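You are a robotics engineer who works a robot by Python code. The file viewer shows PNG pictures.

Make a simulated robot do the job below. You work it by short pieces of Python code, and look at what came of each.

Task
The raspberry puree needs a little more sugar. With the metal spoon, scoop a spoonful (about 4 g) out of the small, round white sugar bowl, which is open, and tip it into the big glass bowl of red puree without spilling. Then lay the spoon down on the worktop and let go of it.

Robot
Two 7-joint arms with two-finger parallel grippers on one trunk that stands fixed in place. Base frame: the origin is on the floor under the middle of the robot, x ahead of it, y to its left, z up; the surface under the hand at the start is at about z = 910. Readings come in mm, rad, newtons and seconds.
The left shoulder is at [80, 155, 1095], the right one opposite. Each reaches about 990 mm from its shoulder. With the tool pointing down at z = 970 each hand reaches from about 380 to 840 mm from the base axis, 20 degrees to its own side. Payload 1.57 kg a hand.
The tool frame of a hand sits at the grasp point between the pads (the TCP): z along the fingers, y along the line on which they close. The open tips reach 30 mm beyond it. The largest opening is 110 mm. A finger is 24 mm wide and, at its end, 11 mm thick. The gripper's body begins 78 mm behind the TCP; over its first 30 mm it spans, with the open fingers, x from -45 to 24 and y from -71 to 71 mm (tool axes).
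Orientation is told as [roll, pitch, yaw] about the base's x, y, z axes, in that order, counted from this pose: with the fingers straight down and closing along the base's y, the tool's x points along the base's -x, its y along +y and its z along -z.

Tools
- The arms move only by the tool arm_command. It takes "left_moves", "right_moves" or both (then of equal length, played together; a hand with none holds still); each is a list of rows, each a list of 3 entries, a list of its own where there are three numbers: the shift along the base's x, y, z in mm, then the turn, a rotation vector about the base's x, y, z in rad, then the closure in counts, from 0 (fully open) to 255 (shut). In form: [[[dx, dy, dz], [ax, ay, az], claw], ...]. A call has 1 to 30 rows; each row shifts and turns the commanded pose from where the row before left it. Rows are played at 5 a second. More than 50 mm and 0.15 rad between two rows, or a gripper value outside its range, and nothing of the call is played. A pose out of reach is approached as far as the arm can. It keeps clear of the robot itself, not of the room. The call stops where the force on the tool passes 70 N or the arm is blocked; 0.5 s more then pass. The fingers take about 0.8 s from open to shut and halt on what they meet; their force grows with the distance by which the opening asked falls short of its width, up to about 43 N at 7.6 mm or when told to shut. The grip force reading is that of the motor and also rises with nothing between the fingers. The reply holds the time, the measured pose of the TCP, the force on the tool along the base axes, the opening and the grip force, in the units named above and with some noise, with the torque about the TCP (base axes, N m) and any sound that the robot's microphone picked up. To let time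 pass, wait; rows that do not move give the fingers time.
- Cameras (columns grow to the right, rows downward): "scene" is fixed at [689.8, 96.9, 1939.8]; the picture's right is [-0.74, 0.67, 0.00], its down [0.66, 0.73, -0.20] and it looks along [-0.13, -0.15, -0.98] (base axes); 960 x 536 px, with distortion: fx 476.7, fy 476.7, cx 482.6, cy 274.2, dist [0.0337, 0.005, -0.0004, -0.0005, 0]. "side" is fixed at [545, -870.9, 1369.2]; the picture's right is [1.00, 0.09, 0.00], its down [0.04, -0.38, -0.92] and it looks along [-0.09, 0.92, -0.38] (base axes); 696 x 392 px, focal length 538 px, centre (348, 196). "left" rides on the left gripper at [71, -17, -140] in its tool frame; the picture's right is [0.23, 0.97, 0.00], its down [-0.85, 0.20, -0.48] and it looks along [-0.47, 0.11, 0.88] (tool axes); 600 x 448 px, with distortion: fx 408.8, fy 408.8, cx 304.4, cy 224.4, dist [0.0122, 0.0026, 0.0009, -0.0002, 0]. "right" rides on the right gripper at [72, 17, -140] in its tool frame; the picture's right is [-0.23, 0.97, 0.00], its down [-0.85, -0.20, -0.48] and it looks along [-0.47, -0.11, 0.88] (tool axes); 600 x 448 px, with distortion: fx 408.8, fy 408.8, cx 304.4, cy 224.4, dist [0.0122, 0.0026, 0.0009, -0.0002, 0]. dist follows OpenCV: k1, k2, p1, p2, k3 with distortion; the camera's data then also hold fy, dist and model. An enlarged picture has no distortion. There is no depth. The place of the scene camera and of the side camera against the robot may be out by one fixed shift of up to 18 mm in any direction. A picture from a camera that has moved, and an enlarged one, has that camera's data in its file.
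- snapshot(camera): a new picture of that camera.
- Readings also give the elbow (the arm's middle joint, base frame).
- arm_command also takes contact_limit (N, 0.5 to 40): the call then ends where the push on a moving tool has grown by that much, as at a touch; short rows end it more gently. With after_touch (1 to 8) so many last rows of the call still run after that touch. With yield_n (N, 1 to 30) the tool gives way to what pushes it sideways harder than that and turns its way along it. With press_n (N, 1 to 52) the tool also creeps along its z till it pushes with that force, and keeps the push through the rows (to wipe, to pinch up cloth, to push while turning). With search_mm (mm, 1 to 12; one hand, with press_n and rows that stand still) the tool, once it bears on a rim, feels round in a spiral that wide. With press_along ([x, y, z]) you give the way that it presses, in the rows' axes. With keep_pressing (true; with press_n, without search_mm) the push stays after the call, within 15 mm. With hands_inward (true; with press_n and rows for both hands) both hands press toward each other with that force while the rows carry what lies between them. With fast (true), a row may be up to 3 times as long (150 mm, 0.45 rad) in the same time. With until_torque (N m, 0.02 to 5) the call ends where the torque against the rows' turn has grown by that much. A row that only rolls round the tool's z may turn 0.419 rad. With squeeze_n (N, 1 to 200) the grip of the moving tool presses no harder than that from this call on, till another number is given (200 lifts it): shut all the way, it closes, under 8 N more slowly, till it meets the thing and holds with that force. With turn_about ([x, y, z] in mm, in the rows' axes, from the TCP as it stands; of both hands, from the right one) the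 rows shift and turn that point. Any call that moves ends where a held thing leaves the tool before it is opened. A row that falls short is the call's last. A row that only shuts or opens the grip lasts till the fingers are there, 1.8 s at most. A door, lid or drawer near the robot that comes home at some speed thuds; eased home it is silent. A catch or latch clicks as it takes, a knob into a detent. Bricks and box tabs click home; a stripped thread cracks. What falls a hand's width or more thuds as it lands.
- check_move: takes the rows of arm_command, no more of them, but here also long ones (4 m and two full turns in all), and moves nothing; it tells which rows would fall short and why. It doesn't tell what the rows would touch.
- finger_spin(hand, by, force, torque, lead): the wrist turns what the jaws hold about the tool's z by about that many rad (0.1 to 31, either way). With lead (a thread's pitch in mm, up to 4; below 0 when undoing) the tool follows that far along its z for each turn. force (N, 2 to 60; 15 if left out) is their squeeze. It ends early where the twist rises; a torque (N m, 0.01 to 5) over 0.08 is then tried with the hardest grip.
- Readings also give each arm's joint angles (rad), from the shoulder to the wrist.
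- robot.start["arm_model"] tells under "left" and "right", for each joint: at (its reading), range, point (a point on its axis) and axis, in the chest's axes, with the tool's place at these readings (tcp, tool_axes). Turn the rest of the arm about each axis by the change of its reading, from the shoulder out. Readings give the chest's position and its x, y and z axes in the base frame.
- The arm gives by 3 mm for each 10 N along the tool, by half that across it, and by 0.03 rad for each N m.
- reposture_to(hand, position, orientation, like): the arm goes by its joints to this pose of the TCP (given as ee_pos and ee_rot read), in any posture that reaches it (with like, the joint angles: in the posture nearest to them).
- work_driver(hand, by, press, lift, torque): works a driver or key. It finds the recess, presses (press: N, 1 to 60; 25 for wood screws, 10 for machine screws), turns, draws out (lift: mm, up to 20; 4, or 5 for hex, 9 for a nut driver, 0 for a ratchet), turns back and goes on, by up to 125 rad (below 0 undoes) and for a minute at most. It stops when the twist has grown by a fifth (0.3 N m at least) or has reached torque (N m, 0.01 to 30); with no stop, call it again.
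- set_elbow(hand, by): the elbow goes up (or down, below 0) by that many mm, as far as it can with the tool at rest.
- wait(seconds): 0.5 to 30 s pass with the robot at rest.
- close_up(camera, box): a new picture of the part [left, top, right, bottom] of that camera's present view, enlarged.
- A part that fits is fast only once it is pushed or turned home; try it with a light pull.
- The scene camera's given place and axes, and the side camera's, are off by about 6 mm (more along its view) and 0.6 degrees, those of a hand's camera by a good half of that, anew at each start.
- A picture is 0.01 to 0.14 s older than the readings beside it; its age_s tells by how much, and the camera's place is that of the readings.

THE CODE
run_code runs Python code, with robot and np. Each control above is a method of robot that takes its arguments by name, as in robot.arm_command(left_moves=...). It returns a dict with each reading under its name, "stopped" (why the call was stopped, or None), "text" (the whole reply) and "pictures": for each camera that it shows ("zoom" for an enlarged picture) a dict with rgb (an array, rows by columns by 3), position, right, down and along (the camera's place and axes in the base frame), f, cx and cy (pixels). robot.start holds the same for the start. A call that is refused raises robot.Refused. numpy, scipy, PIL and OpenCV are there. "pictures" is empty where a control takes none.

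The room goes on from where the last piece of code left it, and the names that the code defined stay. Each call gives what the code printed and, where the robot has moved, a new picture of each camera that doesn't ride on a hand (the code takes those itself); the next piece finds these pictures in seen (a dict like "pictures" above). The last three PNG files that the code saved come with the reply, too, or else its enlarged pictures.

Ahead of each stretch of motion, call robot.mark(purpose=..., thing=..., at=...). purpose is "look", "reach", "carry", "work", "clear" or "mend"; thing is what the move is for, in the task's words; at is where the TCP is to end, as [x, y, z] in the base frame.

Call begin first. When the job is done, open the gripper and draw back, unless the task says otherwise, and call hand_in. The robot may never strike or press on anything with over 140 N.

Request:
begin()

```text
The code runs in /workdir/runs/start0.
time_s: 0.0
left_ee_pos: [502.2, 100.9, 1189.9]
left_ee_rot: [0.0, 0.003, 0.002]
left_wrist_force: [1.1, 0.3, -0.3]
left_wrist_torque: [0.0, 0.0, 0.02]
left_opening: 110.3
left_finger_force: 0.1
left_joint angles: [-0.253, 0.126, -0.005, 1.723, -0.159, 1.335, 0.288]
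left_elbow: [166.0, 196.1, 1475.9]
right_ee_pos: [491.0, -231.5, 1174.8]
right_ee_rot: [-0.002, 0.001, 0.0]
right_wrist_force: [0.2, -0.5, 0.2]
right_wrist_torque: [0.01, -0.01, 0.01]
right_opening: 110.2
right_finger_force: 0.0
right_joint angles: [0.058, 0.065, -0.002, 1.78, -0.166, 1.288, -0.012]
right_elbow: [143.1, -222.0, 1476.4]
chest position: [82.9, -0.4, 1094.3]
chest axes: [[1.0, -0.0004, -0.0026], [0.0004, 1.0, 0.0002], [0.0026, -0.0002, 1.0]]
at 0 s; pictures: scene, side
```

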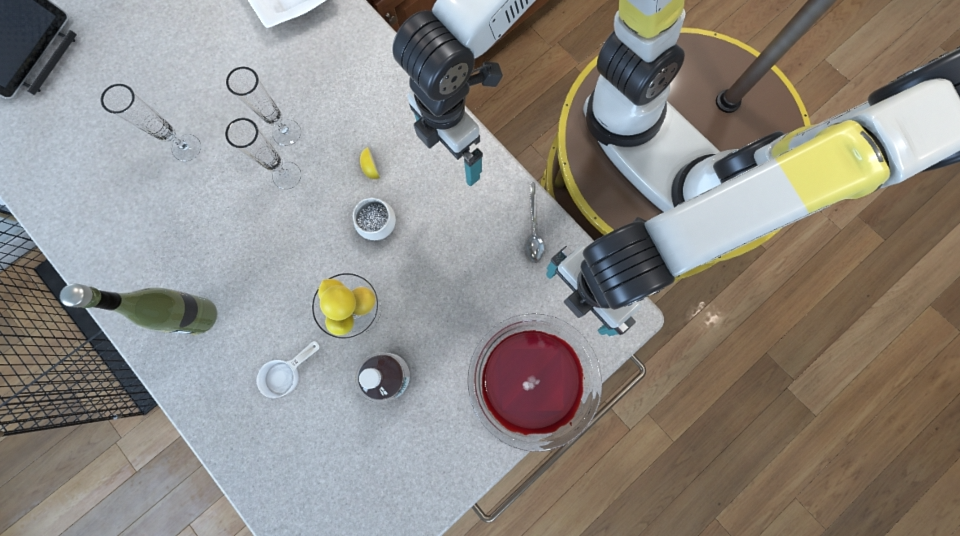

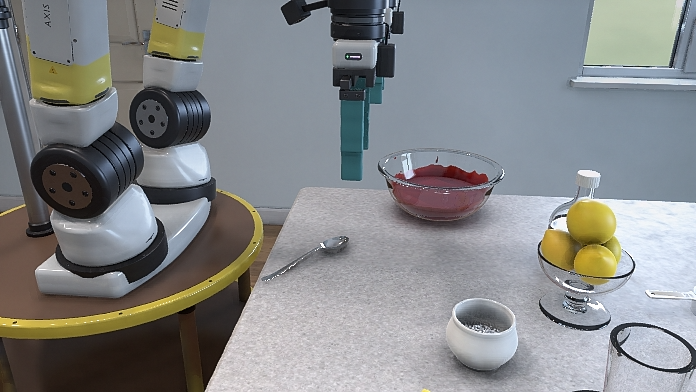

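```python
import numpy as np, cv2
from PIL import Image
print(robot.start.keys())
for k,v in robot.start['pictures'].items():
    print(k,{a:b for a,b in v.items() if a!='rgb'})
print(robot.start['arm_model'])
Z={}
def zoom(cam,box,name):
    r=robot.close_up(camera=cam,box=box)
    p=r['pictures']['zoom']; Z[name]=p
    Image.fromarray(p['rgb']).save(name+'.png')
    print(name,p['rgb'].shape,{a:b for a,b in p.items() if a!='rgb'})
    return p
zoom('scene',[480,170,590,280],'sp_scene')
zoom('scene',[334,180,414,260],'sb_scene')
zoom('side',[250,210,370,300],'sp_side')
```

```text
dict_keys(['stopped', 'text', 'time_s', 'left_ee_pos', 'left_ee_rot', 'left_wrist_force', 'left_wrist_torque', 'left_opening', 'left_finger_force', 'left_joint angles', 'left_elbow', 'right_ee_pos', 'right_ee_rot', 'right_wrist_force', 'right_wrist_torque', 'right_opening', 'right_finger_force', 'right_joint angles', 'right_elbow', 'chest position', 'chest axes', 'pictures', 'arm_model'])
scene {'position': array([ 689.8,   96.9, 1939.8]), 'right': array([-0.7443,  0.6679,  0.    ]), 'down': array([ 0.655,  0.73 , -0.195]), 'along': array([-0.1302, -0.1451, -0.9808]), 'f': 476.7, 'cx': 482.6, 'cy': 274.2, 'fy': 476.7, 'dist': array([ 0.0337,  0.005 , -0.0004, -0.0005,  0.    ]), 'model': 'radial', 'age_s': 0.078}
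right {'position': array([ 419. , -215.6, 1314.3]), 'right': array([ 2.277e-01,  9.737e-01, -4.000e-04]), 'down': array([ 0.8555, -0.1999,  0.4777]), 'along': array([ 0.4651, -0.1091, -0.8785]), 'f': 408.8, 'cx': 304.4, 'cy': 224.4, 'fy': 408.8, 'dist': array([ 0.0122,  0.0026,  0.0009, -0.0002,  0.    ]), 'model': 'radial', 'age_s': 0.022}
left {'position': array([ 431. ,   85.7, 1329.6]), 'right': array([-2.250e-01,  9.743e-01,  3.000e-04]), 'down': array([0.8556, 0.1975, 0.4784]), 'along': array([ 0.4661,  0.1079, -0.8782]), 'f': 408.8, 'cx': 304.4, 'cy': 224.4, 'fy': 408.8, 'dist': array([ 0.0122,  0.0026,  0.0009, -0.0002,  0.    ]), 'model': 'radial', 'age_s': 0.029}
side {'position': array([ 545. , -870.9, 1369.2]), 'right': array([0.9955, 0.0947, 0.    ]), 'down': array([ 0.036 , -0.3788, -0.9248]), 'along': array([-0.0876,  0.9206, -0.3806]), 'f': 538.5, 'cx': 348.0, 'cy': 196.0, 'age_s': 0.062}
{'left': {'at': [-0.25272, 0.12549, -0.00524, 1.72264, -0.15935, 1.33448, 0.28746], 'range': [[-2.25147, 2.25147], [-1.46608, 2.05949], [-2.56563, 2.56563], [0.03491, 2.56563], [-2.86234, 2.86234], [-2.00713, 2.00713], [-3.00197, 3.00197]], 'point': [[-2.5, 131.3, -147.8], [-2.8, 155.3, 0.3], [11.1, 170.2, 116.2], [80.8, 195.2, 383.3], [194.8, 167.8, 394.7], [415.4, 102.5, 340.3], [415.7, 102.5, 270.3]], 'axis': [[-0.0026, 0.1595, 0.9872], [0.2504, 0.9558, -0.1538], [-0.1187, -0.1274, -0.9847], [0.2454, 0.9572, -0.1534], [-0.9331, 0.2761, 0.2303], [0.2839, 0.9588, 0.001], [-0.004, 0.0002, 1.0]], 'slides': [False, False, False, False, False, False, False], 'tcp': [416.4, 102.5, 97.3], 'tool_axes': [[-1.0, 0.0004, -0.004], [0.0004, 1.0, -0.0002], [0.004, -0.0002, -1.0]]}, 'right': {'at': [0.05742, 0.06528, -0.00087, 1.78041, -0.16616, 1.28858, -0.01239], 'range': [[-2.25147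, 2.25147], [-1.46608, 2.05949], [-2.56563, 2.56563], [0.03491, 2.56563], [-2.86234, 2.86234], [-2.00713, 2.00713], [-3.00197, 3.00197]], 'point': [[-2.5, -130.9, -147.7], [-2.8, -154.7, 0.4], [4.5, -173.9, 116.2], [60.1, -220.3, 383.8], [177.5, -228.1, 389.8], [404.9, -231.0, 324.9], [405.2, -231.1, 254.9]], 'axis': [[0.0026, 0.1591, -0.9873], [0.057, 0.9856, 0.159], [0.0626, -0.1624, 0.9847], [0.058, 0.9856, 0.1589], [0.9615, -0.0123, -0.2744], [0.0127, 0.9999, -0.0002], [0.0042, -0.0002, -1.0]], 'slides': [False, False, False, False, False, False, False], 'tcp': [405.9, -231.1, 81.9], 'tool_axes': [[-1.0, 0.0003, -0.0042], [0.0003, 1.0, -0.0002], [0.0042, -0.0002, -1.0]]}}
sp_scene (538, 960, 3) {'position': array([ 689.8,   96.9, 1939.8]), 'right': array([-0.7443,  0.6679,  0.    ]), 'down': array([ 0.655,  0.73 , -0.195]), 'along': array([-0.1302, -0.1451, -0.9808]), 'f': 2333.8, 'cx': 223.7, 'cy': 508.9, 'age_s': 0.078}
sb_scene (538, 960, 3) {'position': array([ 689.8,   96.9, 1939.8]), 'right': array([-0.7443,  0.6679,  0.    ]), 'down': array([ 0.655,  0.73 , -0.195]), 'along': array([-0.1302, -0.1451, -0.9808]), 'f': 3211.9, 'cx': 1209.2, 'cy': 632.9, 'age_s': 0.078}
sp_side (392, 696, 3) {'position': array([ 545. , -870.9, 1369.2]), 'right': array([0.9955, 0.0947, 0.    ]), 'down': array([ 0.036 , -0.3788, -0.9248]), 'along': array([-0.0876,  0.9206, -0.3806]), 'f': 2345.5, 'cx': 513.5, 'cy': -61.0, 'age_s': 0.062}
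at 0 s; pictures: sp_scene.png, sb_scene.png, sp_side.png
```

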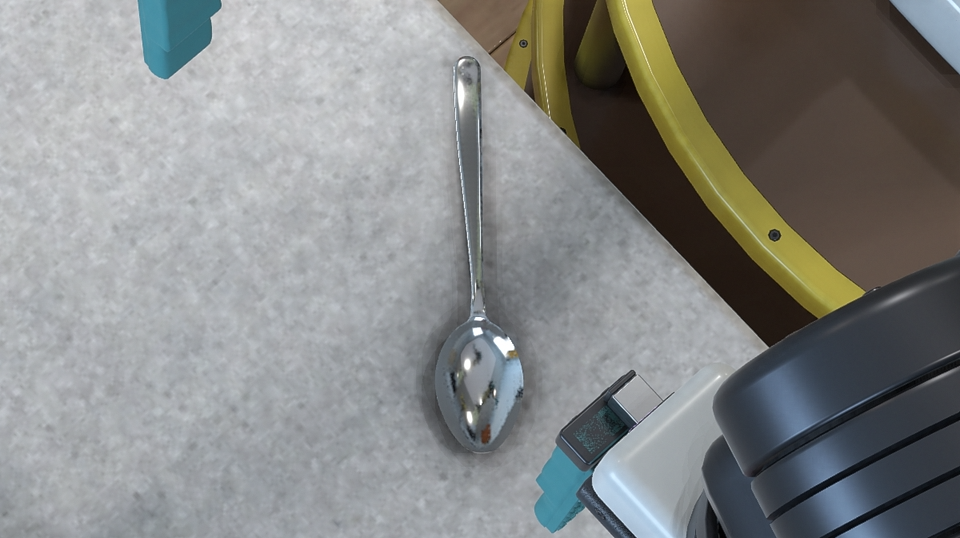

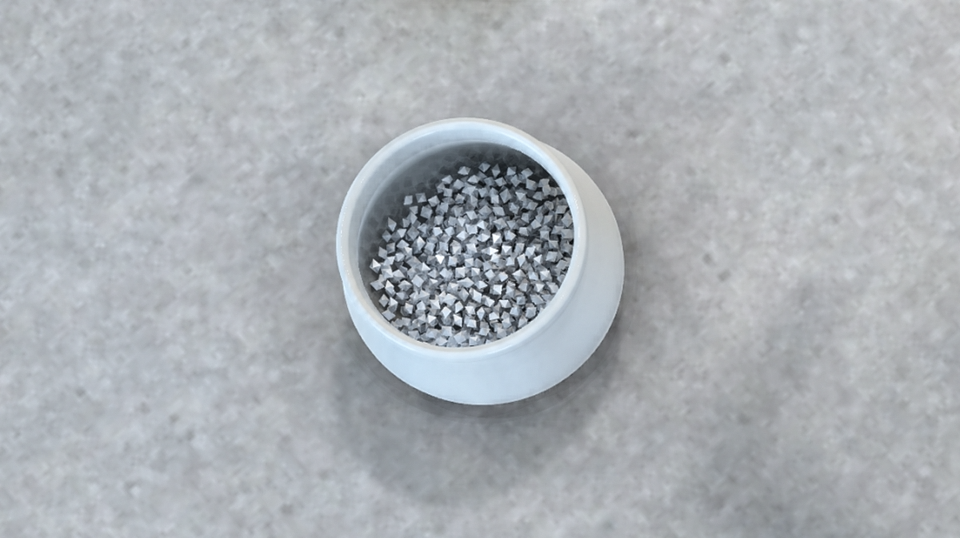

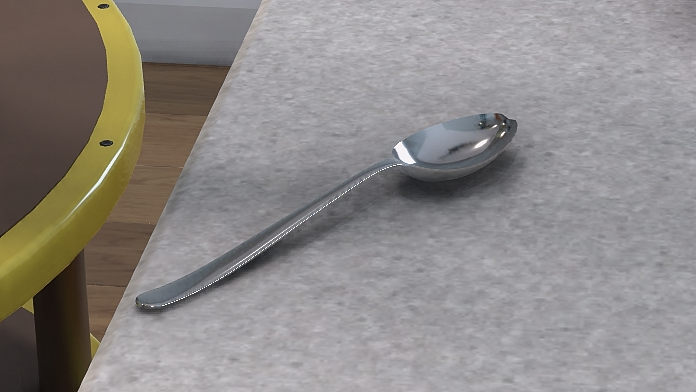

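```python
zoom('side',[422,285,542,380],'sb_side')
for c in ['left','right']:
    r=robot.snapshot(camera=c); p=r['pictures'][c]; Z[c+'0']=p; Image.fromarray(p['rgb']).save(c+'0.png')
```

```text
sb_side (392, 696, 3) {'position': array([ 545. , -870.9, 1369.2]), 'right': array([0.9955, 0.0947, 0.    ]), 'down': array([ 0.036 , -0.3788, -0.9248]), 'along': array([-0.0876,  0.9206, -0.3806]), 'f': 2222.0, 'cx': -204.9, 'cy': -367.2, 'age_s': 0.062}
at 0 s; pictures: sb_side.png, left0.png, right0.png
```

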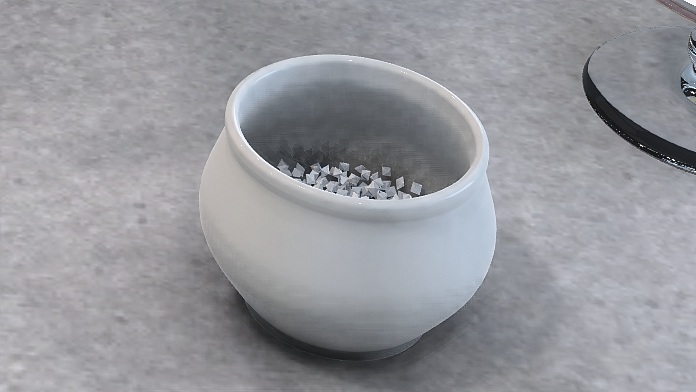

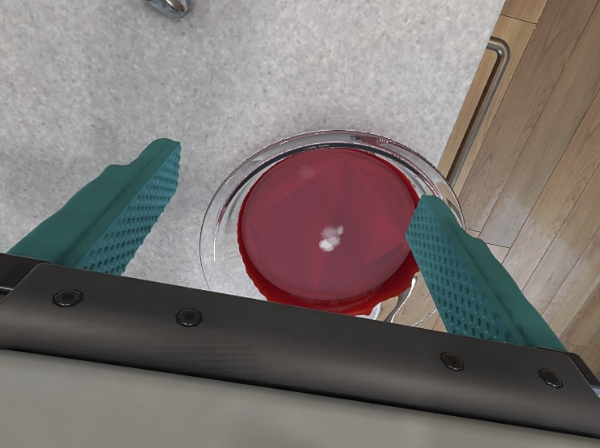

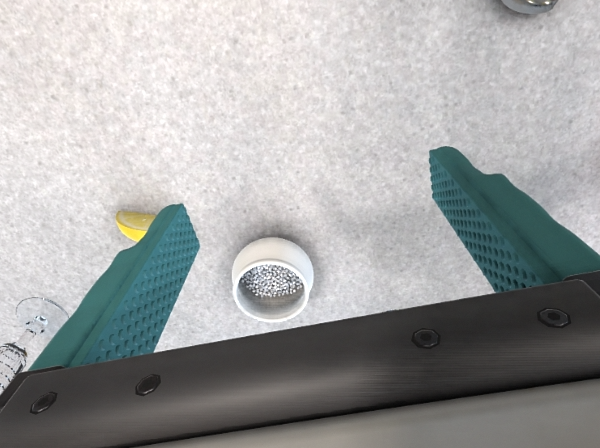

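```python
def ray(p,u,v):
    x=(u-p['cx'])/p['f']; y=(v-p['cy'])/p.get('fy',p['f'])
    if 'dist' in p and p['dist'] is not None:
        K=np.array([[p['f'],0,p['cx']],[0,p.get('fy',p['f']),p['cy']],[0,0,1]])
        x,y=cv2.undistortPoints(np.array([[[u,v]]],float),K,np.array(p['dist'],float))[0,0]
    d=np.array(p['along'])+x*np.array(p['right'])+y*np.array(p['down'])
    return np.array(p['position'],float),d/np.linalg.norm(d)
def onz(p,u,v,z):
    o,d=ray(p,u,v); return o+d*(z-o[2])/d[2]
def tri(*obs):
    A=np.zeros((3,3));b=np.zeros(3);R=[]
    for p,u,v in obs:
        o,d=ray(p,u,v);M=np.eye(3)-np.outer(d,d);A+=M;b+=M@o;R.append((o,M))
    X=np.linalg.solve(A,b)
    return X.round(1),[round(float(np.linalg.norm(M@(X-o))),1) for o,M in R]
def proj(p,X):
    X=np.atleast_2d(X)-p['position']
    x=X@p['right']/(X@p['along']);y=X@p['down']/(X@p['along'])
    if 'dist' in p and p['dist'] is not None:
        k1,k2,p1,p2,k3=p['dist'];r2=x*x+y*y;s=1+k1*r2+k2*r2**2+k3*r2**3
        x,y=x*s+2*p1*x*y+p2*(r2+2*x*x),y*s+p1*(r2+2*y*y)+2*p2*x*y
    return np.stack([p['cx']+p['f']*x,p['cy']+p.get('fy',p['f'])*y],-1)
print('handle end',tri((Z['sp_scene'],467,57),(Z['sp_side'],137,302)))
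print('neck',tri((Z['sp_scene'],478,316),(Z['sp_side'],395,157)))
print('tip',tri((Z['sp_scene'],483,452),(Z['sp_side'],514,120)))
print('sugar rim',tri((Z['sb_scene'],461,238),(Z['sb_side'],357,135),(Z['right0'],271,291)))
for z in [910,920,930]:
    print(z,onz(Z['sp_scene'],467,57,z),onz(Z['sp_scene'],483,452,z),onz(Z['sp_side'],137,302,z),onz(Z['sp_side'],514,120,z))
zoom('right',[215,225,335,330],'sb_right')
zoom('side',[370,135,515,230],'pb_side')
zoom('scene',[455,300,615,460],'pb_scene')
```

```text
handle end (array([ 331.5, -137.7,  917. ]), [4.3, 4.3])
neck (array([415.3, -41.7, 930.7]), [3.1, 3.1])
tip (array([457.2,   4.8, 926.3]), [4.9, 4.9])
sugar rim (array([ 657.2, -301.7,  980.7]), [8.3, 2.5, 7.0])
910 [ 324.39206246 -139.87028502  910.        ] [448.32964616   3.32544552 910.        ] [ 332.96814249 -128.45358429  910.        ] [459.03605673  34.7559175  910.        ]
920 [ 327.94040134 -137.57109794  920.        ] [450.67447384   4.23411278 920.        ] [ 337.58556099 -144.62184248  920.        ] [460.90809382  15.03344542 920.        ]
930 [ 331.48874022 -135.27191086  930.        ] [453.01930151   5.14278004 930.        ] [ 342.20297949 -160.79010066  930.        ] [462.78013092  -4.68902665 930.        ]
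sb_right (447, 600, 3) {'position': array([ 419. , -215.6, 1314.3]), 'right': array([ 2.277e-01,  9.737e-01, -4.000e-04]), 'down': array([ 0.8555, -0.1999,  0.4777]), 'along': array([ 0.4651, -0.1091, -0.8785]), 'f': 1742.2, 'cx': 425.1, 'cy': -2.5, 'age_s': 0.022}
pb_side (392, 696, 3) {'position': array([ 545. , -870.9, 1369.2]), 'right': array([0.9955, 0.0947, 0.    ]), 'down': array([ 0.036 , -0.3788, -0.9248]), 'along': array([-0.0876,  0.9206, -0.3806]), 'f': 2222.0, 'cx': -41.9, 'cy': 251.7, 'age_s': 0.062}
pb_scene (538, 960, 3) {'position': array([ 689.8,   96.9, 1939.8]), 'right': array([-0.7443,  0.6679,  0.    ]), 'down': array([ 0.655,  0.73 , -0.195]), 'along': array([-0.1302, -0.1451, -0.9808]), 'f': 1610.1, 'cx': 303.3, 'cy': -87.0, 'age_s': 0.078}
at 0 s; pictures: sb_right.png, pb_side.png, pb_scene.png
```

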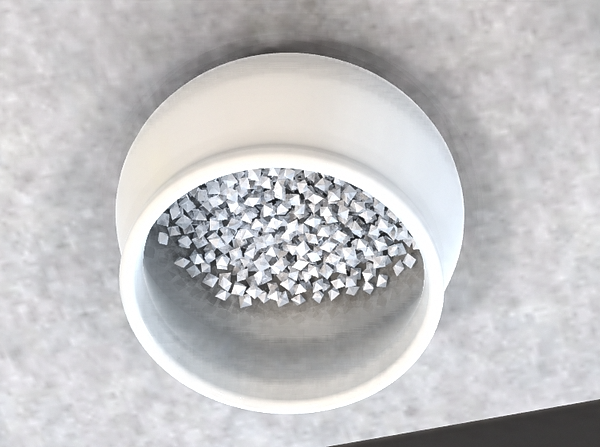

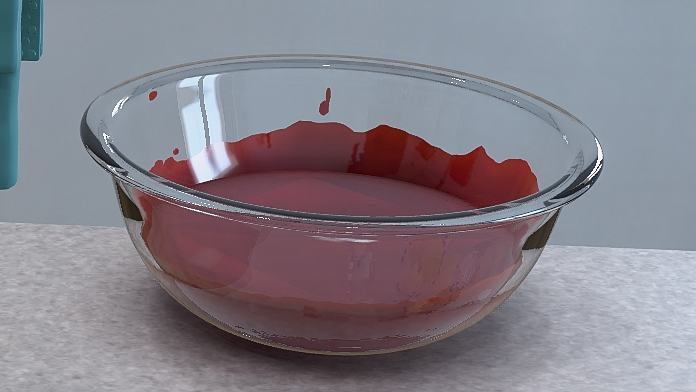

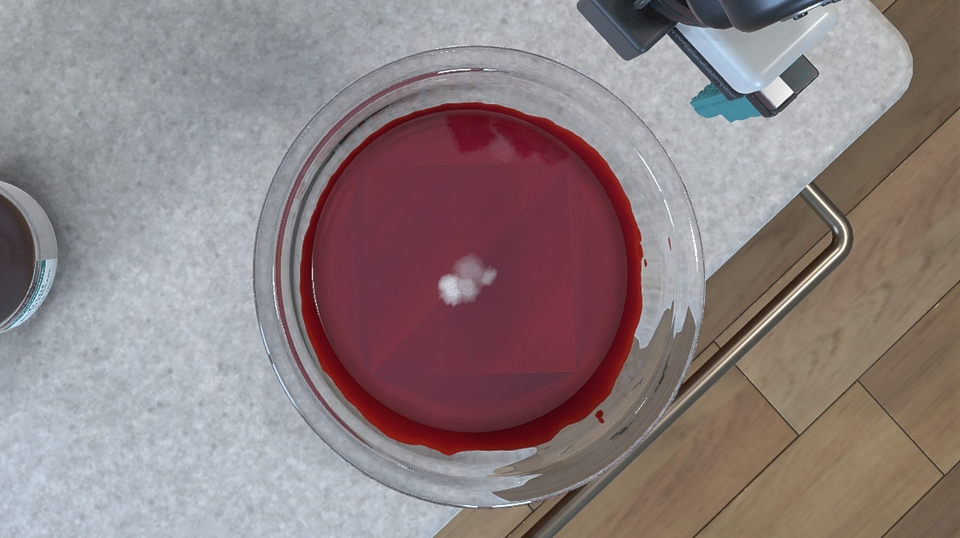

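```python
from scipy.optimize import least_squares
def fitc(p,pts,z):
    P=np.array([onz(p,u,v,z) for u,v in pts])[:,:2]
    f=lambda q:np.linalg.norm(P-q[:2],axis=1)-q[2]
    s=least_squares(f,[*P.mean(0),40]); return s.x.round(1),np.abs(s.fun).max().round(1)
sb={'sb_scene':[(359,250),(372,195),(405,155),(461,137),(520,152),(560,187),(574,235),(560,288),(520,330),(461,348),(400,332),(370,296)],
'sb_right':[(139,277),(160,217),(210,180),(282,168),(350,183),(405,225),(425,290),(400,350),(350,388),(280,401),(205,380),(157,335)],
'sb_side':[(239,115),(252,85),(290,65),(335,61),(400,74),(455,108),(476,150),(462,181),(425,196),(380,200),(320,190),(265,160)]}
for z in [965,975,985,995]:
    print(z,[ (k,fitc(Z[k],v,z)) for k,v in sb.items()])
pb={'pb_scene':[(254,280),(290,150),(380,66),(480,45),(600,85),(680,175),(706,275),(670,405),(590,482),(490,508),(370,470),(290,390)],
'pb_side':[(80,130),(110,90),(200,62),(310,54),(450,70),(560,110),(604,160),(570,200),(470,222),(350,222),(220,205),(110,170)],
'left0':[(199,250),(215,190),(260,150),(335,129),(400,143),(445,178),(465,225)]}
for z in [980,990,1000,1010,1020]:
    print(z,[ (k,fitc(Z[k],v,z)) for k,v in pb.items()])
```

```text
965 [('sb_scene', (array([ 651.6, -299. ,   34.6]), np.float64(0.9))), ('sb_right', (array([ 676.6, -312.9,   36.3]), np.float64(0.7))), ('sb_side', (array([ 663.3, -278.1,   36.3]), np.float64(1.1)))]
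975 [('sb_scene', (array([ 652. , -294.9,   34.2]), np.float64(0.9))), ('sb_right', (array([ 669.2, -310.1,   35.2]), np.float64(0.7))), ('sb_side', (array([ 660.4, -292.8,   35.4]), np.float64(1.1)))]
985 [('sb_scene', (array([ 652.4, -290.9,   33.8]), np.float64(0.9))), ('sb_right', (array([ 661.8, -307.3,   34.2]), np.float64(0.7))), ('sb_side', (array([ 657.5, -307.4,   34.5]), np.float64(1.1)))]
995 [('sb_scene', (array([ 652.8, -286.8,   33.5]), np.float64(0.9))), ('sb_right', (array([ 654.5, -304.5,   33.1]), np.float64(0.7))), ('sb_side', (array([ 654.6, -322.1,   33.6]), np.float64(1.0)))]
980 [('pb_scene', (array([626.8, 181.4, 130.9]), np.float64(1.8))), ('pb_side', (array([639.8, 256.7, 135.5]), np.float64(5.2))), ('left0', (array([650.2, 165. , 134.7]), np.float64(0.7)))]
990 [('pb_scene', (array([627.5, 180.5, 129.5]), np.float64(1.8))), ('pb_side', (array([637.3, 227.7, 132. ]), np.float64(5.1))), ('left0', (array([643.9, 162.7, 130.8]), np.float64(0.7)))]
1000 [('pb_scene', (array([628.1, 179.6, 128.2]), np.float64(1.8))), ('pb_side', (array([634.9, 198.7, 128.5]), np.float64(4.9))), ('left0', (array([637.7, 160.5, 127. ]), np.float64(0.6)))]
1010 [('pb_scene', (array([628.8, 178.8, 126.8]), np.float64(1.8))), ('pb_side', (array([632.5, 169.8, 125. ]), np.float64(4.8))), ('left0', (array([631.4, 158.2, 123.1]), np.float64(0.6)))]
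1020 [('pb_scene', (array([629.5, 177.9, 125.5]), np.float64(1.7))), ('pb_side', (array([630. , 140.8, 121.6]), np.float64(4.7))), ('left0', (array([625.1, 155.9, 119.3]), np.float64(0.6)))]
at 0 s; pictures: none, as the robot has not moved
```

```python
zoom('side',[310,85,400,190],'f_side')
zoom('scene',[400,95,500,195],'f_scene')
zoom('scene',[535,235,645,345],'fl_scene')
```

```text
f_side (392, 696, 3) {'position': array([ 545. , -870.9, 1369.2]), 'right': array([0.9955, 0.0947, 0.    ]), 'down': array([ 0.036 , -0.3788, -0.9248]), 'along': array([-0.0876,  0.9206, -0.3806]), 'f': 2010.4, 'cx': 321.9, 'cy': 414.4, 'age_s': 0.062}
f_scene (538, 960, 3) {'position': array([ 689.8,   96.9, 1939.8]), 'right': array([-0.7443,  0.6679,  0.    ]), 'down': array([ 0.655,  0.73 , -0.195]), 'along': array([-0.1302, -0.1451, -0.9808]), 'f': 2581.0, 'cx': 655.8, 'cy': 965.1, 'age_s': 0.078}
fl_scene (538, 960, 3) {'position': array([ 689.8,   96.9, 1939.8]), 'right': array([-0.7443,  0.6679,  0.    ]), 'down': array([ 0.655,  0.73 , -0.195]), 'along': array([-0.1302, -0.1451, -0.9808]), 'f': 2332.1, 'cx': -44.0, 'cy': 191.5, 'age_s': 0.078}
at 0 s; pictures: f_side.png, f_scene.png, fl_scene.png
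```

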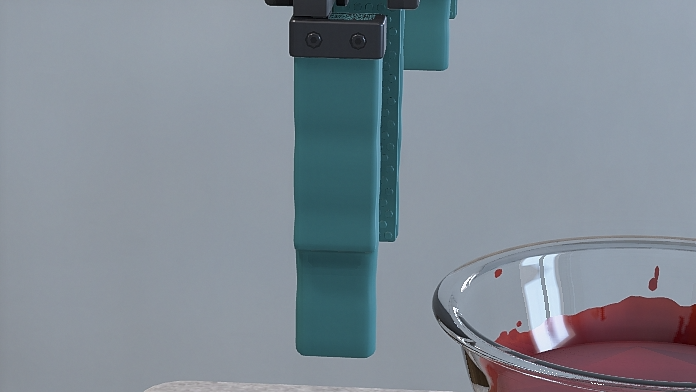

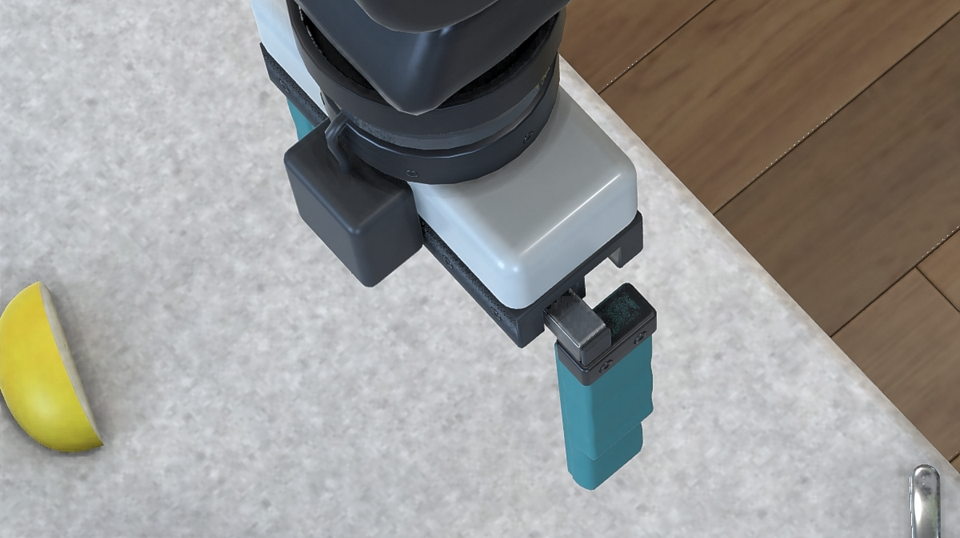

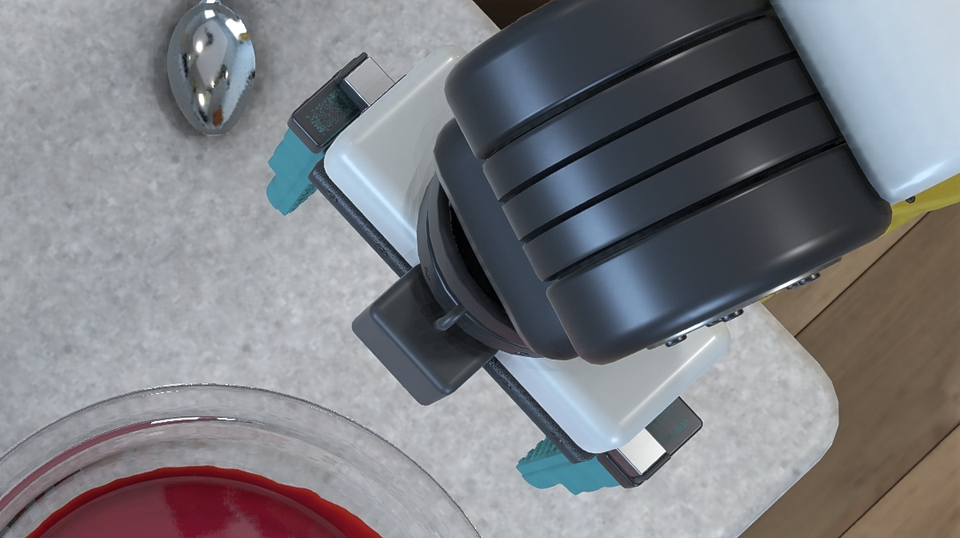

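```python
def overlay(name,X,out=None,col=(255,0,0),p=None,r=2):
    p=p or Z[name]; im=p['rgb'].copy()
    for u,v in proj(p,X):
        if abs(u)<5000 and abs(v)<5000: cv2.circle(im,(int(round(u)),int(round(v))),r,col,-1)
    Image.fromarray(im).save((out or name+'_o')+'.png')
def tips(pos):
    return np.array([np.array(pos)+[sx*12,y,-30] for sx in(-1,1) for y in(-66,-55,55,66)])
zoom('right',[140,185,240,260],'fr1'); zoom('right',[395,130,495,205],'fr2'); zoom('right',[480,0,580,60],'fr3')
T=tips(robot.start['right_ee_pos'])
overlay('fr1',T,'fr1');overlay('fr2',T,'fr2')
print(proj(Z['fr1'],T).round(),proj(Z['fr2'],T).round())
```

```text
fr1 (447, 600, 3) {'position': array([ 419. , -215.6, 1314.3]), 'right': array([ 2.277e-01,  9.737e-01, -4.000e-04]), 'down': array([ 0.8555, -0.1999,  0.4777]), 'along': array([ 0.4651, -0.1091, -0.8785]), 'f': 2436.1, 'cx': 980.2, 'cy': 234.6, 'age_s': 0.022}
fr2 (447, 600, 3) {'position': array([ 419. , -215.6, 1314.3]), 'right': array([ 2.277e-01,  9.737e-01, -4.000e-04]), 'down': array([ 0.8555, -0.1999,  0.4777]), 'along': array([ 0.4651, -0.1091, -0.8785]), 'f': 2436.1, 'cx': -536.5, 'cy': 562.2, 'age_s': 0.022}
fr3 (447, 600, 3) {'position': array([ 419. , -215.6, 1314.3]), 'right': array([ 2.277e-01,  9.737e-01, -4.000e-04]), 'down': array([ 0.8555, -0.1999,  0.4777]), 'along': array([ 0.4651, -0.1091, -0.8785]), 'f': 2480.8, 'cx': -1060.5, 'cy': 1371.4, 'age_s': 0.022}
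[[ 114.   61.]
 [ 250.   30.]
 [1712. -294.]
 [1869. -329.]
 [ 231.  324.]
 [ 360.  298.]
 [1740.   10.]
 [1888.  -21.]] [[-1402.   388.]
 [-1267.   358.]
 [  195.    33.]
 [  352.    -2.]
 [-1286.   652.]
 [-1157.   625.]
 [  223.   338.]
 [  371.   307.]]
at 0 s; pictures: fr3.png, fr1.png, fr2.png
```

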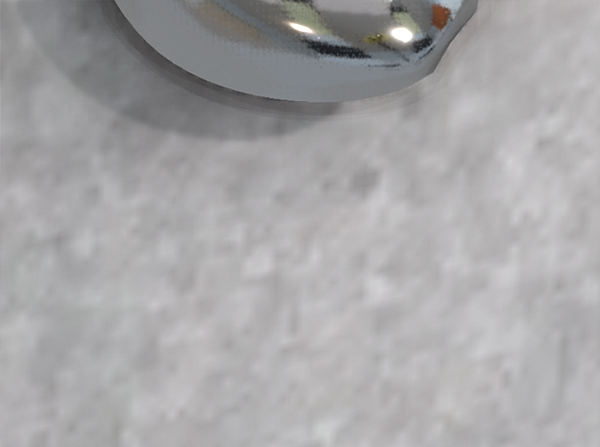

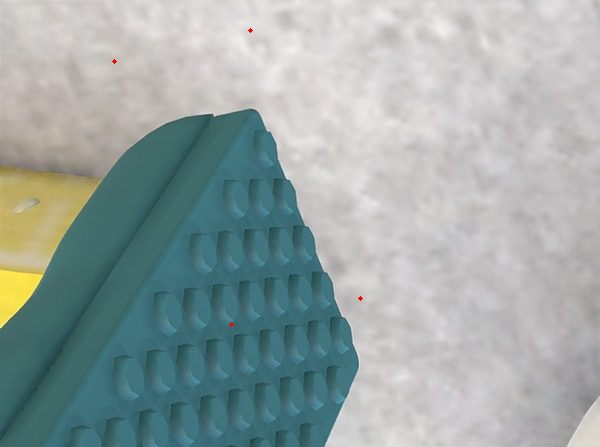

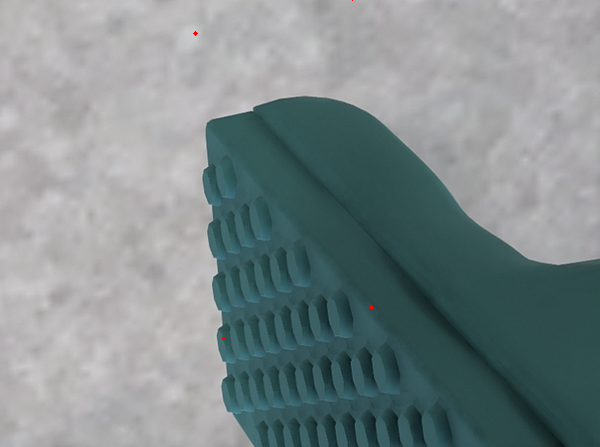

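```python
from scipy.spatial.transform import Rotation as Rot
R0=np.diag([-1.,1,-1])
def toolR(rpy): return Rot.from_euler('xyz',rpy).as_matrix()@R0
CAM={}  # name -> (cam, tool rotation or None)
for k in Z:
    CAM[k]=('scene',None) if 'scene' in k else ('side',None) if 'side' in k else ('left',toolR(robot.start['left_ee_rot'])) if k=='left0' else ('right',toolR(robot.start['right_ee_rot']))
cams=['scene','side','right','left']
def corr(name,q):
    p=dict(Z[name]);c,Rt=CAM[name];i=cams.index(c);t=q[6*i:6*i+3];w=q[6*i+3:6*i+6]/1000
    if Rt is None: t=t+q[24:27]
    else: t=Rt@t;w=Rt@w
    M=Rot.from_rotvec(w).as_matrix()
    p['position']=p['position']+t
    for a in('right','down','along'):p[a]=M@p[a]
    return p
def rayres(p,u,v,X):
    o,d=ray(p,u,v);e=(X-o)-d*((X-o)@d);return e
rp=np.array(robot.start['right_ee_pos']);lp=np.array(robot.start['left_ee_pos'])
known=[('f_side',335,357,rp+[0,-63,-30],1.),('f_side',397,241,rp+[11.5,55.5,-30],1.),('f_side',448,70,lp+[11.5,-63,-30],1.5),
('f_scene',593,490,rp+[11.5,64,-29],1.5),('f_scene',642,448,rp+[-11.5,64,-29],1.5),
('fl_scene',285,214,lp+[11.5,-55.5,-30],1.5),('fl_scene',517,465,lp+[11.5,55.5,-30],1.5),
('fr1',255,108,rp+[-11.5,-55.7,-30],.7),('fr1',359,368,rp+[11.5,-55.7,-30],.7),('fr2',207,121,rp+[-11.5,55.7,-30],.7),
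('left0',180,142,lp+[-11.5,-55.7,-30],1),('left0',423,195,lp+[-11.5,55.7,-30],1)]
pts={'end':[('sp_scene',467,57),('sp_side',137,302)],'neck':[('sp_scene',478,316),('sp_side',395,157)],'tip':[('sp_scene',483,452),('sp_side',514,120),('fr3',458,30)]}
pts['tip']=pts['tip'][:2]
circ=[sb,pb]
def res(x):
    q=x[:27];r=[]
    for i,c in enumerate(cams):
        st,sr=(4.5,7) if i<2 else (2.5,4)
        r+=list(q[6*i:6*i+3]/st)+list(q[6*i+3:6*i+6]/sr)
    r+=list(q[24:27]/9)
    P={k:corr(k,q) for k in Z if k in CAM}
    for n,u,v,X,s in known:r+=list(rayres(P[n],u,v,X)/s)
    j=27
    for ci,cc in enumerate(circ):
        c=x[j:j+4];j+=4
        for n,L in cc.items():
            s=1.0 if ci==0 else (8 if n=='pb_side' else 3)
            for u,v in L:r.append((np.linalg.norm(onz(P[n],u,v,c[2])[:2]-c[:2])-c[3])/s)
    for k,L in pts.items():
        X=x[j:j+3];j+=3
        for n,u,v in L:r+=list(rayres(P[n],u,v,X)/0.8)
    return np.array(r)
x0=np.r_[np.zeros(27),660,-305,985,34,636,160,1003,127,334,-150,915,420,-55,928,460,-10,925]
s=least_squares(res,x0);Q=s.x[:27]
np.set_printoptions(suppress=True,precision=1,linewidth=150)
print(s.cost);print(Q[:24].reshape(4,6),Q[24:]);print(s.x[27:35].reshape(2,4));print(s.x[35:].reshape(-1,3))
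print(np.sqrt(np.diag(np.linalg.inv(s.jac.T@s.jac)))[27:])
```

```text
21.32139132137967
[[ 0.4 -3.8 -4.4 -3.8 -4.5  5.1]
 [-0.5  1.3  3.6 -3.9 -5.5  3.9]
 [ 4.3  0.9  1.8  1.1  4.9  2.1]
 [ 3.3 -0.1 -1.1 -0.7  0.8 -0.6]] [-0.4 -9.9 -3.1]
[[ 658.5 -308.6  978.1   34.5]
 [ 632.4  160.6 1006.5  126. ]]
[[ 335.9 -155.7  916.7]
 [ 418.6  -59.7  930.1]
 [ 459.9  -13.2  925.8]]
[1.1 0.9 1.3 0.2 1.4 1.5 2.1 0.9 1.2 1.4 1.9 1.1 1.2 1.8 1.1 1.3 1.9]
at 0 s; pictures: none, as the robot has not moved
```

```python
def cal(p,cam,Rt=None):
    p=dict(p);i=cams.index(cam);t=Q[6*i:6*i+3];w=Q[6*i+3:6*i+6]/1000
    if Rt is None: t=t+Q[24:27]
    else: t=Rt@t;w=Rt@w
    M=Rot.from_rotvec(w).as_matrix()
    p['position']=p['position']+t
    for a in('right','down','along'):p[a]=M@p[a]
    return p
C={k:corr(k,Q) for k in CAM}
SB=np.array([658.5,-308.6,978.1])
def ortho(p,c,z,half=45,res=0.2):
    g=np.arange(-half,half,res);X,Y=np.meshgrid(g,-g)
    W=np.stack([c[0]+X.ravel(),c[1]+Y.ravel(),np.full(X.size,z)],1)
    uv=proj(p,W).astype(np.float32).reshape(*X.shape,2)
    return cv2.remap(p['rgb'],uv[...,0],uv[...,1],cv2.INTER_LINEAR)
rows=[]
for z in [938,946,954]:
    ims=[ortho(C[k],SB,z) for k in('sb_scene','sb_right','sb_side')]
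    for im in ims:
        for rr in(34.5,42): cv2.circle(im,(225,225),int(rr*5),(255,0,0),1)
    rows.append(np.hstack(ims))
Image.fromarray(np.vstack(rows)).save('o.png')
# silhouette profile of the pot from the side camera
def rings(c,prof):
    a=np.linspace(0,2*np.pi,90)
    return np.vstack([np.stack([c[0]+r*np.cos(a),c[1]+r*np.sin(a),np.full(90,z)],1) for r,z in prof])
overlay('sb_side',rings(SB,[(39,978),(46,945),(30,910)]),p=C['sb_side'],r=1)
overlay('sb_right',rings(SB,[(39,978),(46,945),(30,910)]),p=C['sb_right'],r=1)
```

```text
at 0 s; pictures: o.png, sb_side_o.png, sb_right_o.png
```

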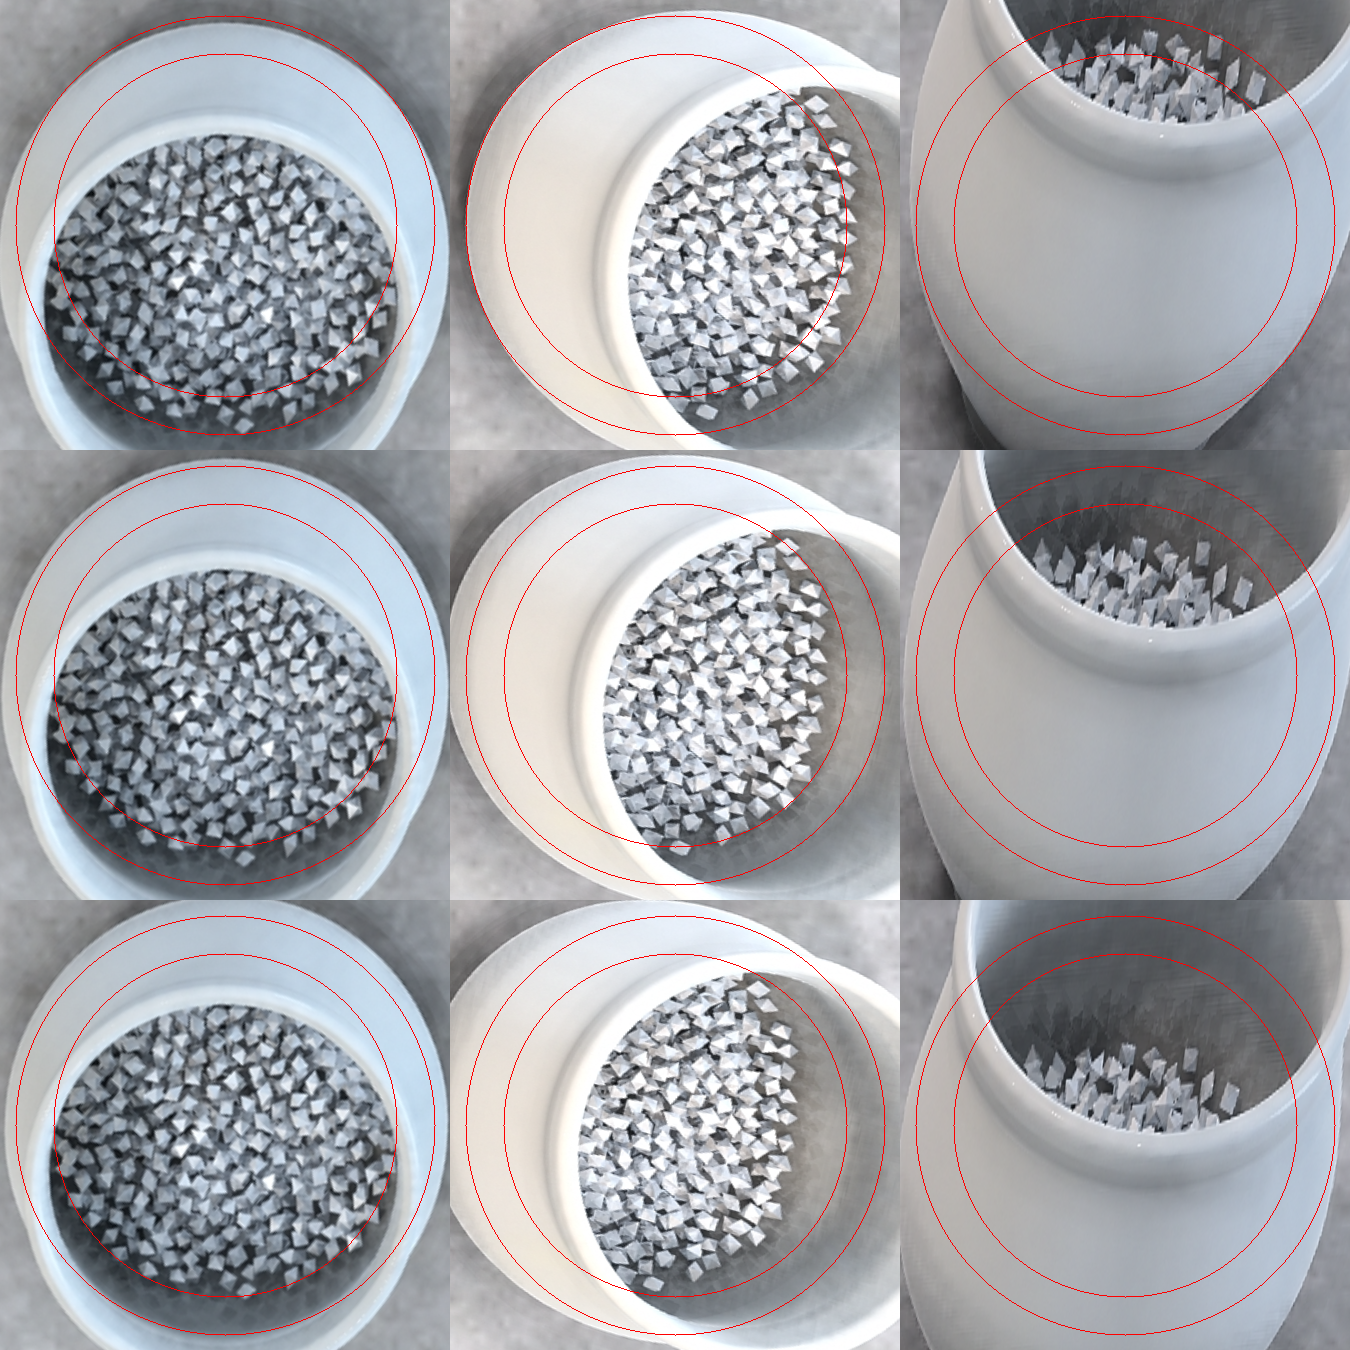

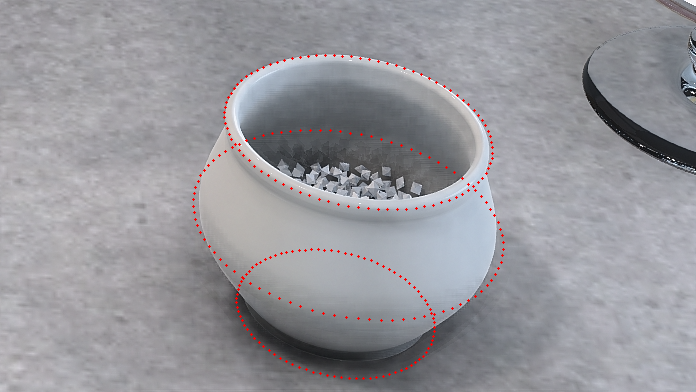

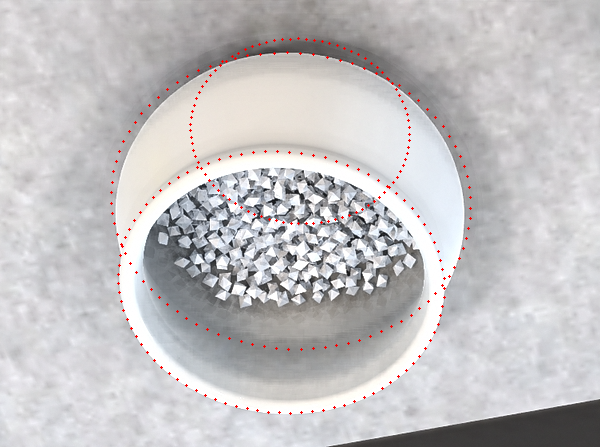

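```python
def czoom(cam,box,name,Rt=None):
    r=robot.close_up(camera=cam,box=box);p=r['pictures']['zoom'];Z[name]=p
    if cam in('left','right'): Rt=toolR(r[cam+'_ee_rot']) if cam+'_ee_rot' in r else Rt
    C[name]=cal(p,cam,Rt);Image.fromarray(p['rgb']).save(name+'.png');return C[name]
czoom('side',[300,222,360,262],'spb_side')
czoom('side',[255,243,325,288],'sph_side')
czoom('scene',[505,222,565,268],'spb_scene')
```

```text
at 0 s; pictures: spb_side.png, sph_side.png, spb_scene.png
```

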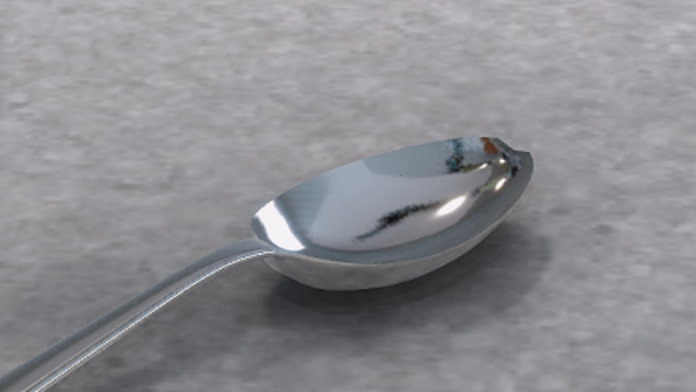

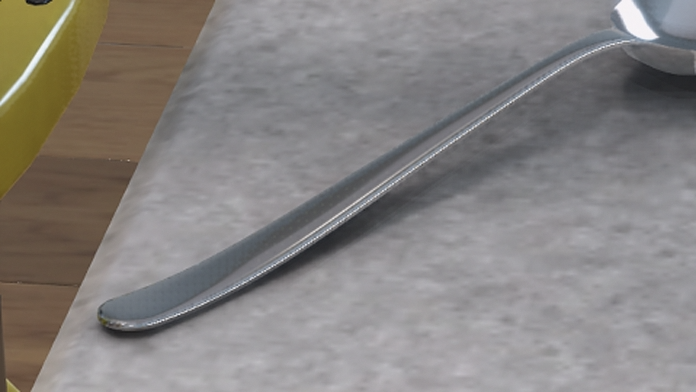

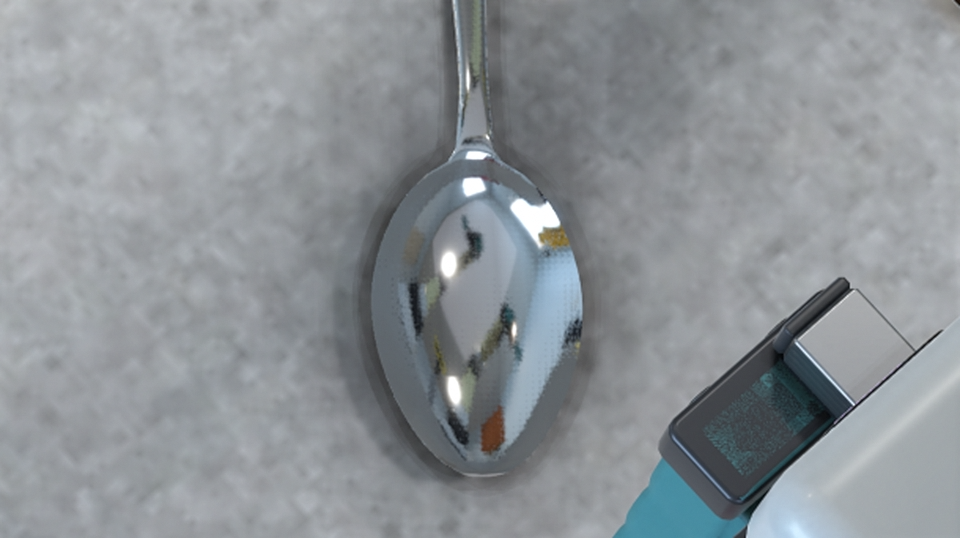

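```python
E=np.array([335.9,-155.7,916.7]);Tp=np.array([459.9,-13.2,925.8])
h=(Tp-E)*[1,1,0];h/=np.linalg.norm(h);n=np.array([-h[1],h[0],0]);print('heading',np.degrees(np.arctan2(h[1],h[0])))
def loc(X):return np.array([(X-E)@h,(X-E)@n,X[2]])
# widths from the scene camera
for u,v in [(455,70),(481,70),(454,100),(481,100),(459,160),(481,160),(465,220),(482,220),(470,280),(483,280)]:
    z=np.interp(v,[60,100,280],[917,917,929]);print('h',loc(onz(C['sp_scene'],u,v,z)))
B=[(450,160),(410,188),(383,235),(372,295),(380,360),(410,425),(440,460),(462,474),(505,474),(535,445),(568,385),(583,310),(575,245),(545,192),(503,163)]
BL=np.array([loc(onz(C['spb_scene'],u,v,928)) for u,v in B]);print(BL)
def onlat(p,u,v,l):
    o,d=ray(p,u,v);t=(l-(o-E)@n)/(d@n);return loc(o+t*d)
print('handle near edge (top), far edge')
for (u,v,l) in [(150,321,-5.5),(200,299,-6),(260,268,-5.5),(330,225,-4.8),(400,177,-4),(470,128,-3.2),(540,80,-2.7),(590,51,-2.7),(625,42,-3.5)]:print(onlat(C['sph_side'],u,v,l))
for (u,v,l) in [(115,298,5),(180,272,6),(250,235,5.5),(330,186,4.6),(400,145,3.9),(470,103,3.1),(540,62,2.7),(590,36,2.7)]:print(onlat(C['sph_side'],u,v,l))
# bowl rim: fit heights so that the outline matches the side picture
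rim_side=np.array([(251,225),(262,207),(300,183),(360,161),(420,146),(470,138),(497,138),(530,153),(532,175),(515,205),(480,236),(430,257),(370,265),(310,260),(278,250)])
def rimpts(a):
    t=np.linspace(0,len(BL)-1,300);s_=np.interp(t,range(len(BL)),BL[:,0]);l_=np.interp(t,range(len(BL)),BL[:,1])
    z=a[0]+a[1]*(s_-158)/30+a[2]*((s_-158)/30)**2+a[3]*l_/20
    return E*[1,1,0]+np.outer(s_,h)+np.outer(l_,n)+np.outer(z,[0,0,1])
def f(a):
    uv=proj(C['spb_side'],rimpts(a));return [np.min(np.linalg.norm(uv-q,axis=1)) for q in rim_side]
sf=least_squares(f,[928,-2,0,0]);print(sf.x,np.round(sf.fun,1))
overlay('spb_side',rimpts(sf.x),p=C['spb_side'],r=1)
```

```text
heading 48.97101009288623
h [  6.   -5.5 917. ]
h [  6.2   6.5 917. ]
h [ 20.6  -6.4 917. ]
h [ 20.8   6.  917. ]
h [ 51.   -5.3 921. ]
h [ 51.1   4.7 921. ]
h [ 80.9  -3.9 925. ]
h [ 81.    3.8 925. ]
h [110.3  -2.9 929. ]
h [110.3   2.9 929. ]
[[128.7  -4.4 928. ]
 [134.  -12.1 928. ]
 [143.  -17.3 928. ]
 [154.5 -19.7 928. ]
 [167.  -18.6 928. ]
 [179.4 -13.4 928. ]
 [186.1  -8.  928. ]
 [188.8  -4.  928. ]
 [188.9   3.9 928. ]
 [183.5   9.6 928. ]
 [172.2  16.1 928. ]
 [157.9  19.4 928. ]
 [145.4  18.3 928. ]
 [135.1  13.1 928. ]
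 [129.4   5.4 928. ]]
handle near edge (top), far edge
[  7.6  -5.5 914.8]
[ 18.5  -6.  915.2]
[ 32.6  -5.5 915.9]
[ 49.6  -4.8 918. ]
[ 67.1  -4.  921.3]
[ 85.1  -3.2 924.8]
[103.1  -2.7 928.4]
[116.   -2.7 930.1]
[124.4  -3.5 929.4]
[  7.3   5.  915.2]
[ 22.6   6.  914.1]
[ 38.5   5.5 915.9]
[ 56.9   4.6 919.7]
[ 73.4   3.9 922.6]
[ 90.2   3.1 925.8]
[107.6   2.7 928.6]
[120.6   2.7 929.7]
[925.5  -0.4   2.2  -0.2] [ 3.5  0.8  1.   0.9  1.5  0.9  1.1  4.   4.8  3.7  0.7  1.9  2.2  2.1 12.6]
at 0 s; pictures: spb_side_o.png
```

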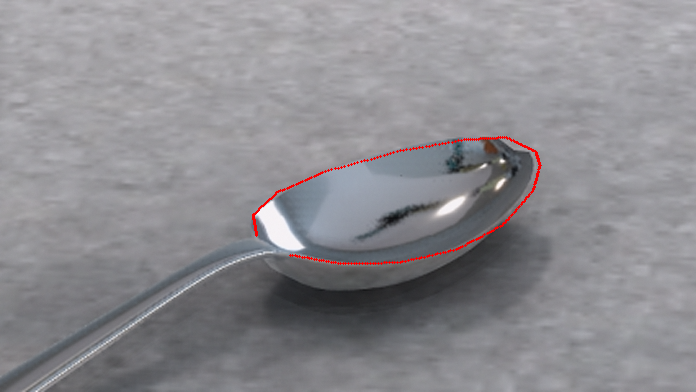

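```python
import time,shutil,os
print(shutil.which('gcc'), os.cpu_count())
S0=cal(robot.start['pictures']['scene'],'scene');D0=cal(robot.start['pictures']['side'],'side')
print('bottle cap',tri((S0,370,378),(D0,588,173)))
print('top lemon',tri((S0,337,302),(D0,591,222)))
print('lemon bowl rim',tri((S0,345,305),(D0,586,262)))
print('flute rim',tri((S0,241,133),(D0,655,347)))
print('wedge',onz(S0,369,162,920))
print('edge',onz(S0,370,0,913),onz(S0,560,205,913),onz(S0,662,315,913),onz(S0,470,510,913))
prof=[(37.5,979),(38,976),(37,972),(39,965),(42,956),(44,947),(44.3,941),(42.5,934),(38,926),(31,919),(28,917),(28,913)]
overlay('sb_side',rings(SB,prof),p=C['sb_side'],r=0)
im=Image.open('sb_side_o.png').crop((170,30,530,392)).resize((1080,1086),Image.LANCZOS);im.save('sb_side_o.png')
```

```text
None 2
bottle cap (array([ 849. ,  -39.2, 1075.6]), [2.2, 2.2])
top lemon (array([ 811.4, -188.8, 1057.8]), [2.5, 2.5])
lemon bowl rim (array([ 812.8, -192.6,  998. ]), [1.5, 1.5])
flute rim (array([ 740.6, -534. , 1114.8]), [1.2, 1.2])
wedge [ 580.9 -435.8  920. ]
edge [ 313.5 -760.8  913. ] [325.5 -74.9 913. ] [333.3 248.2 913. ] [893.  265.8 913. ]
at 0 s; pictures: sb_side_o.png
```

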